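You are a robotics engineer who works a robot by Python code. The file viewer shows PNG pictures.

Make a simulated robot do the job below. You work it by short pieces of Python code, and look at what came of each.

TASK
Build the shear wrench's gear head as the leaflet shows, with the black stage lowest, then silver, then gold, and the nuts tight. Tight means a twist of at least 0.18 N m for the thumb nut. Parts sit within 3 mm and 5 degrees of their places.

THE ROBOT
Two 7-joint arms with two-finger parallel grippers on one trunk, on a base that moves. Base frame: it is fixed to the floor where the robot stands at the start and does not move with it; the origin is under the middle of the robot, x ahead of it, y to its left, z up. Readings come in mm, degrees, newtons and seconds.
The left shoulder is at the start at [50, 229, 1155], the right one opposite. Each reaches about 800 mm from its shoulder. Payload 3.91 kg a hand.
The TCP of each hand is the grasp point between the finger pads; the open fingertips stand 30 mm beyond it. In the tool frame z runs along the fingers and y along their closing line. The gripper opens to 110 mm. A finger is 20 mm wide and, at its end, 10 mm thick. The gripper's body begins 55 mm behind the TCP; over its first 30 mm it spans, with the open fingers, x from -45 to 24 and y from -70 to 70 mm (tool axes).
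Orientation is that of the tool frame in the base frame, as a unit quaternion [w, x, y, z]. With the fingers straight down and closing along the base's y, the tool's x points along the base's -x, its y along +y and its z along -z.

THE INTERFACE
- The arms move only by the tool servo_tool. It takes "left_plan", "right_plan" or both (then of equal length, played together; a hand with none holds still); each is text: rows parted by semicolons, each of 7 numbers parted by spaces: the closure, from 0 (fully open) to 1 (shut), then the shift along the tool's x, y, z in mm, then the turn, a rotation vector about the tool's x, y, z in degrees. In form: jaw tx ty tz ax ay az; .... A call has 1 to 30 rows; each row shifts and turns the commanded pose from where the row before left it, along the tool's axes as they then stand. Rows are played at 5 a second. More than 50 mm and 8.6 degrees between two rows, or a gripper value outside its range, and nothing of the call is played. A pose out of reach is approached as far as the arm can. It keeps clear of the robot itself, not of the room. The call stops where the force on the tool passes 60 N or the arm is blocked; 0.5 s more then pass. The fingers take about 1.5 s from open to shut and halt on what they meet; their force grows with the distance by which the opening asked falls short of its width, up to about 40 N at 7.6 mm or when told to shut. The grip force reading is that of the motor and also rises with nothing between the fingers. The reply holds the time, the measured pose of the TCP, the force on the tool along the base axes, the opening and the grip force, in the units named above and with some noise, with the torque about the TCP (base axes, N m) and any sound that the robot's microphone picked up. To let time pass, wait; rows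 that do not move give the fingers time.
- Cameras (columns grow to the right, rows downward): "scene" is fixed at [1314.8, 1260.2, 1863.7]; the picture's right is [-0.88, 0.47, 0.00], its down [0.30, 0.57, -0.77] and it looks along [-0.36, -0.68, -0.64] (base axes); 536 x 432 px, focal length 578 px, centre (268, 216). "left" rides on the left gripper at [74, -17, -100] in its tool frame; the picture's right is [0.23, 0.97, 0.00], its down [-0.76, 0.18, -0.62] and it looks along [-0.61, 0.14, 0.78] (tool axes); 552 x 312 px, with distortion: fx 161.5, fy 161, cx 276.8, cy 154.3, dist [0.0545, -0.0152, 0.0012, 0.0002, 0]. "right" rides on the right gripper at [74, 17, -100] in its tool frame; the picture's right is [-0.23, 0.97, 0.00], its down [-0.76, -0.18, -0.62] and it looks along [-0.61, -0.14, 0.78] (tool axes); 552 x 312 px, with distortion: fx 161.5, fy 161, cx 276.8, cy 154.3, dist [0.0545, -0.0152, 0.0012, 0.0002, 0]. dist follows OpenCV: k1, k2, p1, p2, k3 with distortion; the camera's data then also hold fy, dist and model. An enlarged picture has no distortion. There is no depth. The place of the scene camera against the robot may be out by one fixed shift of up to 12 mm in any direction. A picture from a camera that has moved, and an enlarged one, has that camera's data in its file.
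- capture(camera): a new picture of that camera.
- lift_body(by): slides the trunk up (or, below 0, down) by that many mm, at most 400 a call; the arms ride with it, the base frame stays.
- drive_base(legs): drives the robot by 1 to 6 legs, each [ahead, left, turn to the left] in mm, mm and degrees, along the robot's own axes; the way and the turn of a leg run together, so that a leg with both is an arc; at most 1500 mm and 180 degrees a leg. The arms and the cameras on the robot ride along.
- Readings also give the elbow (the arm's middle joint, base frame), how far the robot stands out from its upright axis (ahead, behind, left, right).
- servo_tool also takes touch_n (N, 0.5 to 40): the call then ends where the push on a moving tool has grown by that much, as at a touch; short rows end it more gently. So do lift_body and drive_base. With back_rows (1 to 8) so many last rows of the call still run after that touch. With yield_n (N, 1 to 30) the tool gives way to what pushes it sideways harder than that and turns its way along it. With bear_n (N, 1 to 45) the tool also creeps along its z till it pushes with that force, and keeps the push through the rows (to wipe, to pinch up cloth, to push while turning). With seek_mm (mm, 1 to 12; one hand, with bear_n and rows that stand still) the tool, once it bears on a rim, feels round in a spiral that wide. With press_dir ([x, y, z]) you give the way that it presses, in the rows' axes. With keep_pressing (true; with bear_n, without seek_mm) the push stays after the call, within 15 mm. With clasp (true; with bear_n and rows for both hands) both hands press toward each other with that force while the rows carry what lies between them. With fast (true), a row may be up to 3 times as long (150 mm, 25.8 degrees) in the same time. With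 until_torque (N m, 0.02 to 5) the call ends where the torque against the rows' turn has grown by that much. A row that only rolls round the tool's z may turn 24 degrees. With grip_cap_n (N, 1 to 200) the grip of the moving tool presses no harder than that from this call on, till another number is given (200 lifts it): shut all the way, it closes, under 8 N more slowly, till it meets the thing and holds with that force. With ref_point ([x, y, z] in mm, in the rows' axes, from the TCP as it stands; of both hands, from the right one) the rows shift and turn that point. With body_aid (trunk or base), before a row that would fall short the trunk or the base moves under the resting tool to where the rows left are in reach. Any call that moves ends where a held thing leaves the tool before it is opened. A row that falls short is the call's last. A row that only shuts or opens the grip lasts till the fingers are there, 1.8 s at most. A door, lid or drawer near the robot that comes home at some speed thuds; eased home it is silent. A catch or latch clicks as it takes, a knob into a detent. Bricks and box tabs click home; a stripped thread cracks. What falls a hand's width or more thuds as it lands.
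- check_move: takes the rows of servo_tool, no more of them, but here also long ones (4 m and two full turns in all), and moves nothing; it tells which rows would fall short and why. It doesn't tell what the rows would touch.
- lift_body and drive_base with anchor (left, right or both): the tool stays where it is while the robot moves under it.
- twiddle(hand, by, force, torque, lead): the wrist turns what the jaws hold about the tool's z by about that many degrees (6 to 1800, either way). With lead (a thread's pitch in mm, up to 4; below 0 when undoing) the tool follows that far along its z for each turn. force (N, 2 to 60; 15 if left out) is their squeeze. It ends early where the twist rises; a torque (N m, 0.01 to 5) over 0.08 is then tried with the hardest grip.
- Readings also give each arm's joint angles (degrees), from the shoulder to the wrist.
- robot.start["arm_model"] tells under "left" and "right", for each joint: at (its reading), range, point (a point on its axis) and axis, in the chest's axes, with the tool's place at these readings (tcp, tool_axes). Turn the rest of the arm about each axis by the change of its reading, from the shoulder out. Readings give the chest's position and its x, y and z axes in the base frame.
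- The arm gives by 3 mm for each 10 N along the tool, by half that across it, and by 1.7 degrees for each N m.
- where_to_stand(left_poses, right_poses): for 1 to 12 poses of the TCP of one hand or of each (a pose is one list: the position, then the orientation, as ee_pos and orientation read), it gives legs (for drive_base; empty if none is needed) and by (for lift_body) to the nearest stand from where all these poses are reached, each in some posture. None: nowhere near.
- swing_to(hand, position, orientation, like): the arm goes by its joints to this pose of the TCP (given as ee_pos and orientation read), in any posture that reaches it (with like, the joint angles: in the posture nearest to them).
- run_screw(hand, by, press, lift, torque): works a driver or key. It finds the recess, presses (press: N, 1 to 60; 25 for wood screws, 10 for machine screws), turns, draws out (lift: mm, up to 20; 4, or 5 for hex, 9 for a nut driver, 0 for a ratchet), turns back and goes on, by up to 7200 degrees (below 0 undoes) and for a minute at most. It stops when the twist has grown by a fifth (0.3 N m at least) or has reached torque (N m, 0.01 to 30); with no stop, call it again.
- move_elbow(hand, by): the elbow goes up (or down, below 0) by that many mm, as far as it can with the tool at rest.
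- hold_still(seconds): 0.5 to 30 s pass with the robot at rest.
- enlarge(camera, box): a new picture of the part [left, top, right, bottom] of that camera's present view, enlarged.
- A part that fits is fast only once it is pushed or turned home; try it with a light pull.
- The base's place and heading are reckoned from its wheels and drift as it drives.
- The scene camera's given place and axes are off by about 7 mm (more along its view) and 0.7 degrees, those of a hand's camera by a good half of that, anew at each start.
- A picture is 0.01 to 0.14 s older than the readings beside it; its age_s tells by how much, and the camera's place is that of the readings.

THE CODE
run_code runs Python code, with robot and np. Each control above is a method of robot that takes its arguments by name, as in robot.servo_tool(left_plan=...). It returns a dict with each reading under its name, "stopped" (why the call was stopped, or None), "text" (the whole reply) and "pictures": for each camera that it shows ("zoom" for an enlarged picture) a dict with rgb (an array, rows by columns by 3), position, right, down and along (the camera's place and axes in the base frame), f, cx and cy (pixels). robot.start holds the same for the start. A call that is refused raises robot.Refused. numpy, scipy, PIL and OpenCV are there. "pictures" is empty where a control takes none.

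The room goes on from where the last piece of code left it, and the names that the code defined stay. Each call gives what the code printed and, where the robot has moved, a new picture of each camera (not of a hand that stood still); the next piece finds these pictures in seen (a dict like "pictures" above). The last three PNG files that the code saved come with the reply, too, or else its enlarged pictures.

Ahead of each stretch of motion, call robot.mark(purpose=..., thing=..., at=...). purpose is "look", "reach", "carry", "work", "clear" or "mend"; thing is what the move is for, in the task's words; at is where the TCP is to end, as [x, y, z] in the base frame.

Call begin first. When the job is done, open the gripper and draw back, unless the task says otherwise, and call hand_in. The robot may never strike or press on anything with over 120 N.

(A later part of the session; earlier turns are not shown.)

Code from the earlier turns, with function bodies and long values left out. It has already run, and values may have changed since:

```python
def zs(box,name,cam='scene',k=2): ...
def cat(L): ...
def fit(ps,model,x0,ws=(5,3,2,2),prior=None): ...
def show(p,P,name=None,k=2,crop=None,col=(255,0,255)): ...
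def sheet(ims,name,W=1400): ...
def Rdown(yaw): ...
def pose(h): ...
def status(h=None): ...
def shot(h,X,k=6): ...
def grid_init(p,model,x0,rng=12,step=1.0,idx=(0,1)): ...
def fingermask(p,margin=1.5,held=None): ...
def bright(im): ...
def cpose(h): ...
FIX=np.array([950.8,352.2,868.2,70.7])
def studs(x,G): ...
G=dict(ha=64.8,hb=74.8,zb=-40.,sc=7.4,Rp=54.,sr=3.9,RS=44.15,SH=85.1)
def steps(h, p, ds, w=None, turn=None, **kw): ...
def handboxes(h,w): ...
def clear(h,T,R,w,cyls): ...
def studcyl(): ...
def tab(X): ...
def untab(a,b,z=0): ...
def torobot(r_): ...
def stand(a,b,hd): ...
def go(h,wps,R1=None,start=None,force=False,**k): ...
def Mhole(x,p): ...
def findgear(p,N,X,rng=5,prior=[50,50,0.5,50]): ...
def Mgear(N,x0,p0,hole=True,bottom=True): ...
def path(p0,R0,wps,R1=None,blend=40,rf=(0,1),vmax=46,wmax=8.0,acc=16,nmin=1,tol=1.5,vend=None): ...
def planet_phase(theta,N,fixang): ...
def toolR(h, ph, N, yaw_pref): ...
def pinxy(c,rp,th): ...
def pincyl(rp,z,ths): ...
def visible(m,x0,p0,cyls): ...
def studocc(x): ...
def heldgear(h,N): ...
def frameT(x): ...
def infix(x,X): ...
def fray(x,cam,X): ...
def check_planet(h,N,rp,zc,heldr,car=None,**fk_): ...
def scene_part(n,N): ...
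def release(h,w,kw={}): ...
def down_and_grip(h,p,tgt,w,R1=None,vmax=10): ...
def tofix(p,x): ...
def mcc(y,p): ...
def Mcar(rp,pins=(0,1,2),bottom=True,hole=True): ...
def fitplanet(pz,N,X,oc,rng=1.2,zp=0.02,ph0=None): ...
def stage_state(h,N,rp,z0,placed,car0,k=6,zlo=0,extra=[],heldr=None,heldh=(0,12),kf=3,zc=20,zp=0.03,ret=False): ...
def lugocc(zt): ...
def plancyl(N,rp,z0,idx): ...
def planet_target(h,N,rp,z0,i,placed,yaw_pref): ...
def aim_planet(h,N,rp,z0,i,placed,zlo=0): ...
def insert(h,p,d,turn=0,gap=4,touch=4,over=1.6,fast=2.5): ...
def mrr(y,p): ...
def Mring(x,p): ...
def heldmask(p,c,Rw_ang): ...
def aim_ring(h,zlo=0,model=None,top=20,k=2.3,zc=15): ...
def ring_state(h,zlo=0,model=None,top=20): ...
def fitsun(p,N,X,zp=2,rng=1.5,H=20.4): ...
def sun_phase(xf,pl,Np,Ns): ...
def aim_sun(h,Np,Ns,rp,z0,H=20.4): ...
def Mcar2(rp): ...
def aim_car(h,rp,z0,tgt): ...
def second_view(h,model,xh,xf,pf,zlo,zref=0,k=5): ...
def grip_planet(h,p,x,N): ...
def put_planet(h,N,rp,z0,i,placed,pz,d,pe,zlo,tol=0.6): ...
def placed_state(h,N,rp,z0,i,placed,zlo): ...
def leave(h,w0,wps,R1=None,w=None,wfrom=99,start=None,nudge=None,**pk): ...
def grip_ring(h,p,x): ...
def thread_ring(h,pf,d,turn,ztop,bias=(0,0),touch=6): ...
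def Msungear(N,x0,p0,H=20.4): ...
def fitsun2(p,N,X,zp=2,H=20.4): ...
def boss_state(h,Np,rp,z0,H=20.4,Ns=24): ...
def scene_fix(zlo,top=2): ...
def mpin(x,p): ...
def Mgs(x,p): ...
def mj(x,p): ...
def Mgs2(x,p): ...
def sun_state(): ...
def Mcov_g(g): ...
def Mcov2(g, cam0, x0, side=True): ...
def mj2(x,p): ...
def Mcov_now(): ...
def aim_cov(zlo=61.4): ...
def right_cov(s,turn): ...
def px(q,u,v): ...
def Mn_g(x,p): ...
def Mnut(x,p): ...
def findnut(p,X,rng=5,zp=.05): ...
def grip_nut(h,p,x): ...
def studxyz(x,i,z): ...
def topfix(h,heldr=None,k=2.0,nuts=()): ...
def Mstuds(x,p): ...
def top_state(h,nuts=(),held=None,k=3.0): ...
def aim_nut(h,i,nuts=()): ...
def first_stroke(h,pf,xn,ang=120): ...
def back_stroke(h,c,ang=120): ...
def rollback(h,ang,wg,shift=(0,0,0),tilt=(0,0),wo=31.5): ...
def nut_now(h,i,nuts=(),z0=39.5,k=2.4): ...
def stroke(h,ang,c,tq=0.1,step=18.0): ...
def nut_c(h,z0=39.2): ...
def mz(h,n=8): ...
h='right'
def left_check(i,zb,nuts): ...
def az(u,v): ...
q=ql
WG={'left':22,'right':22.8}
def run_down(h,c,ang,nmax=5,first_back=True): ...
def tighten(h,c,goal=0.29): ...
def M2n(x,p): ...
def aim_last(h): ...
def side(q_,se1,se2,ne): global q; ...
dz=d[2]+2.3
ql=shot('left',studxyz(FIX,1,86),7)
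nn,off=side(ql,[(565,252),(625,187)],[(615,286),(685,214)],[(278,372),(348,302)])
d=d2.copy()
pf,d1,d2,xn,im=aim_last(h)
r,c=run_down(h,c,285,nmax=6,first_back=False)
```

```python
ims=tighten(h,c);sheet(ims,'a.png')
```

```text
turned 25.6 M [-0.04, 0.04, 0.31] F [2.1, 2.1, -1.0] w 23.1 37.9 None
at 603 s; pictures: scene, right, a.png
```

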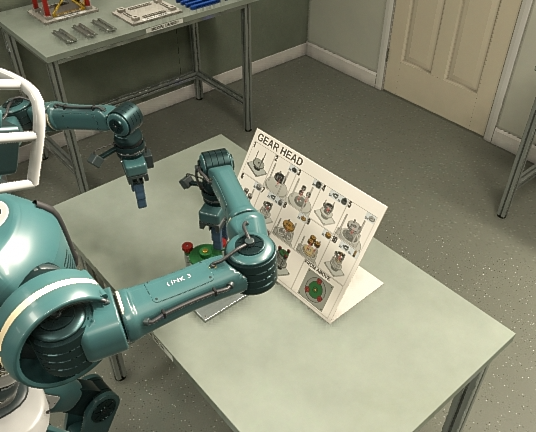

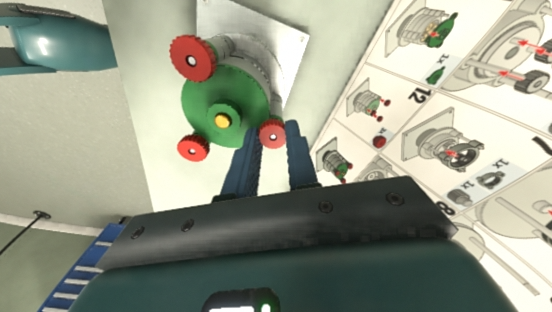

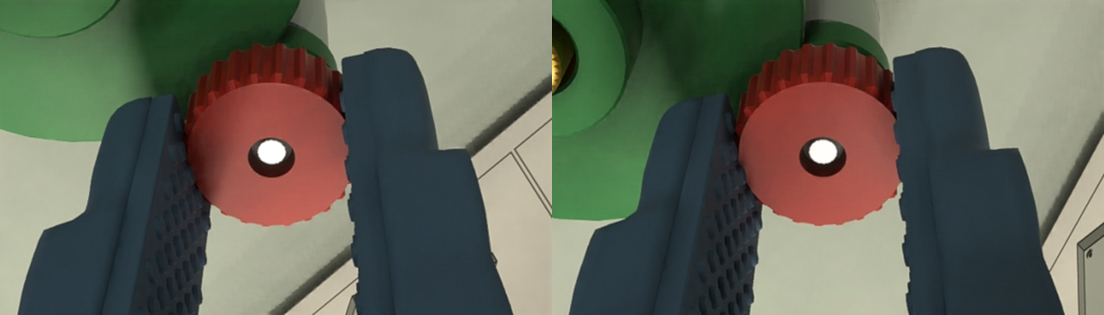

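```python
T,R=cpose(h);W=untab(-70,-215,1030)
robot.mark(purpose='clear',thing='thumb nut',at=[float(v) for v in W])
r=leave(h,31.5,[np.r_[T[:2],1035],W],Rdown(172),w=100,start=(T,R),rf=(.3,1),blend=20);status(h)
ims=[]
for hh in('left','right'):
    q=shot(hh,FIX[:3]+[0,0,50],3.0);ims.append(show(q,None))
    def M3n(x,p): return cat([Mnut(np.r_[studs(x,G)[j],x[2]+70.1],p) for j in range(3)])
    x3,e=fit(fingermask(q,1),M3n,grid_init(q,M3n,FIX,4,.33),ws=(4,3,2,1.5));print(hh,x3,e)
sheet(ims,'a.png');zs([150,200,290,330],'b.png','scene')
```

```text
right [ 983.5  585.7 1029.1] yaw 171.51 tilt [-0.14 -0.33] F [0.5, -0.6, 0.8] M [-0.05, 0.01, 0.03] w 100.4 0.0 q [ 95  63 -84 125 -82  97 -98]
t 606.5 base [1384.2, 413.7, -169.7] chest [1383.9, 414.9, 1161.7] stopped None
left [950.32 364.38 869.68  70.01] 0.24447518944450666
right [949.8  364.13 869.36  70.25] 0.24328774504225098
at 606 s; pictures: scene, right, a.png, b.png
```

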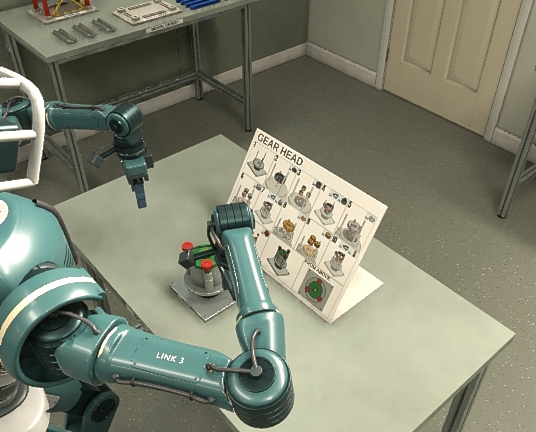

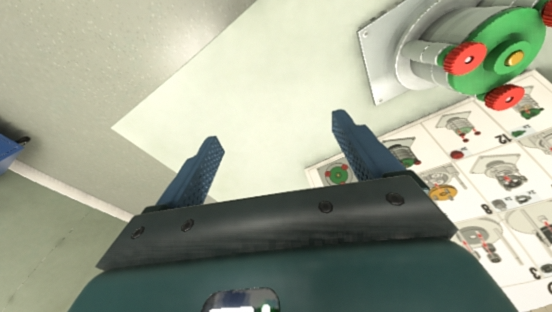

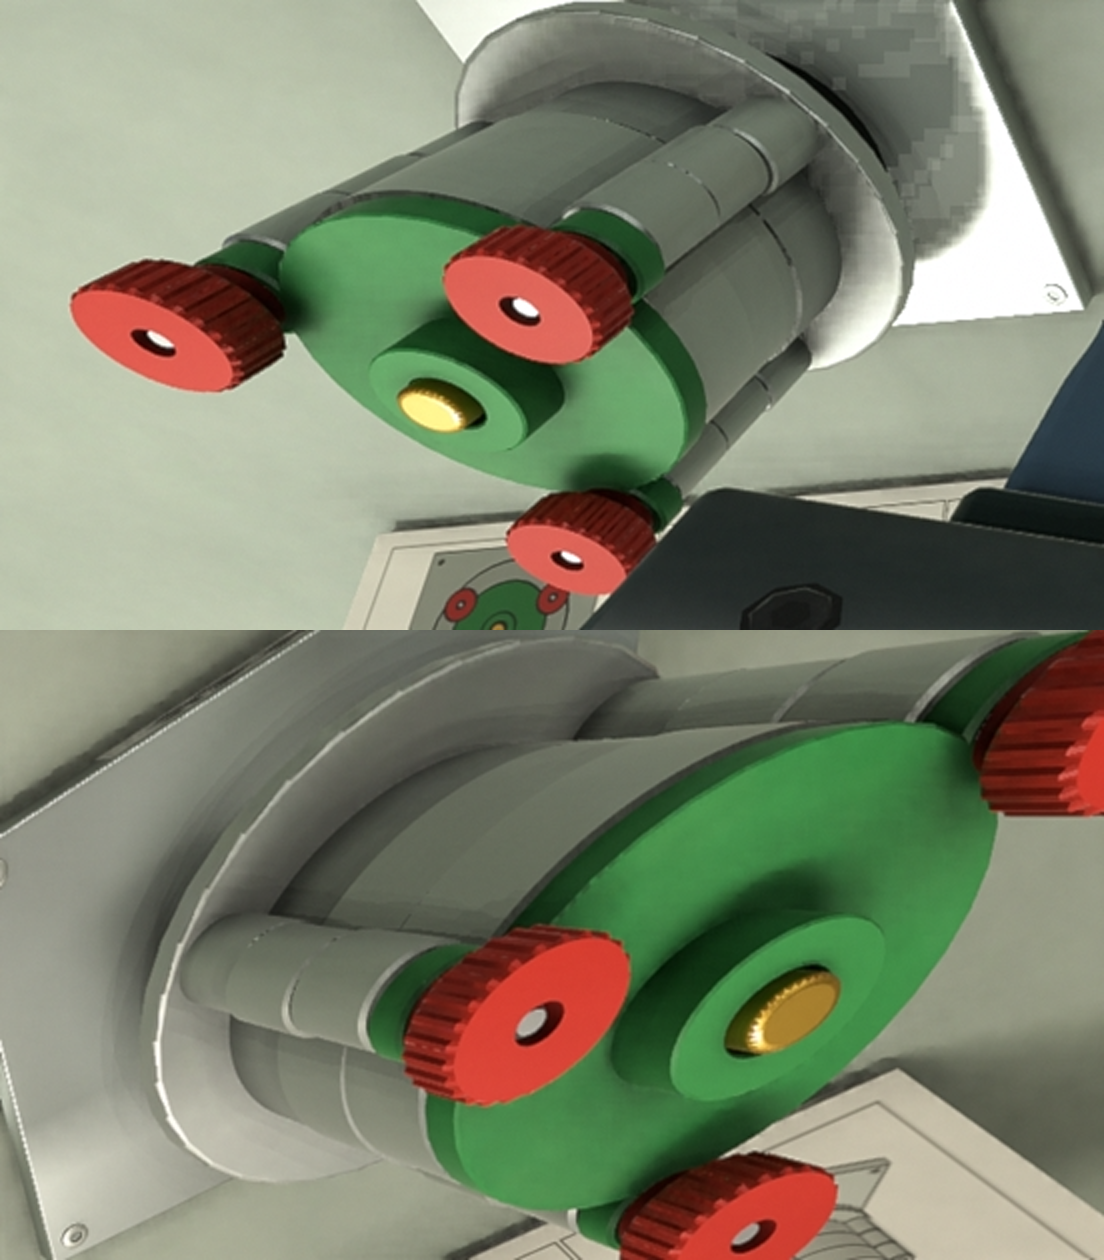

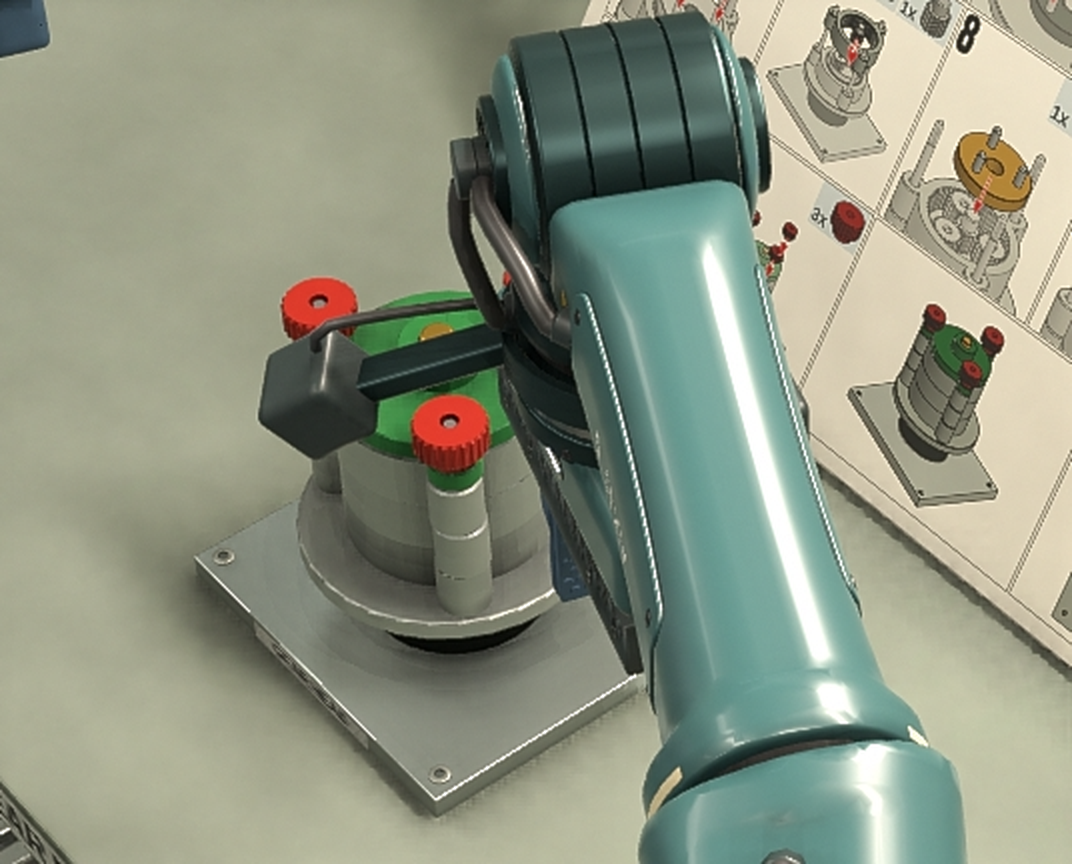

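Request:
hand_in()

```text
Handed in.
```

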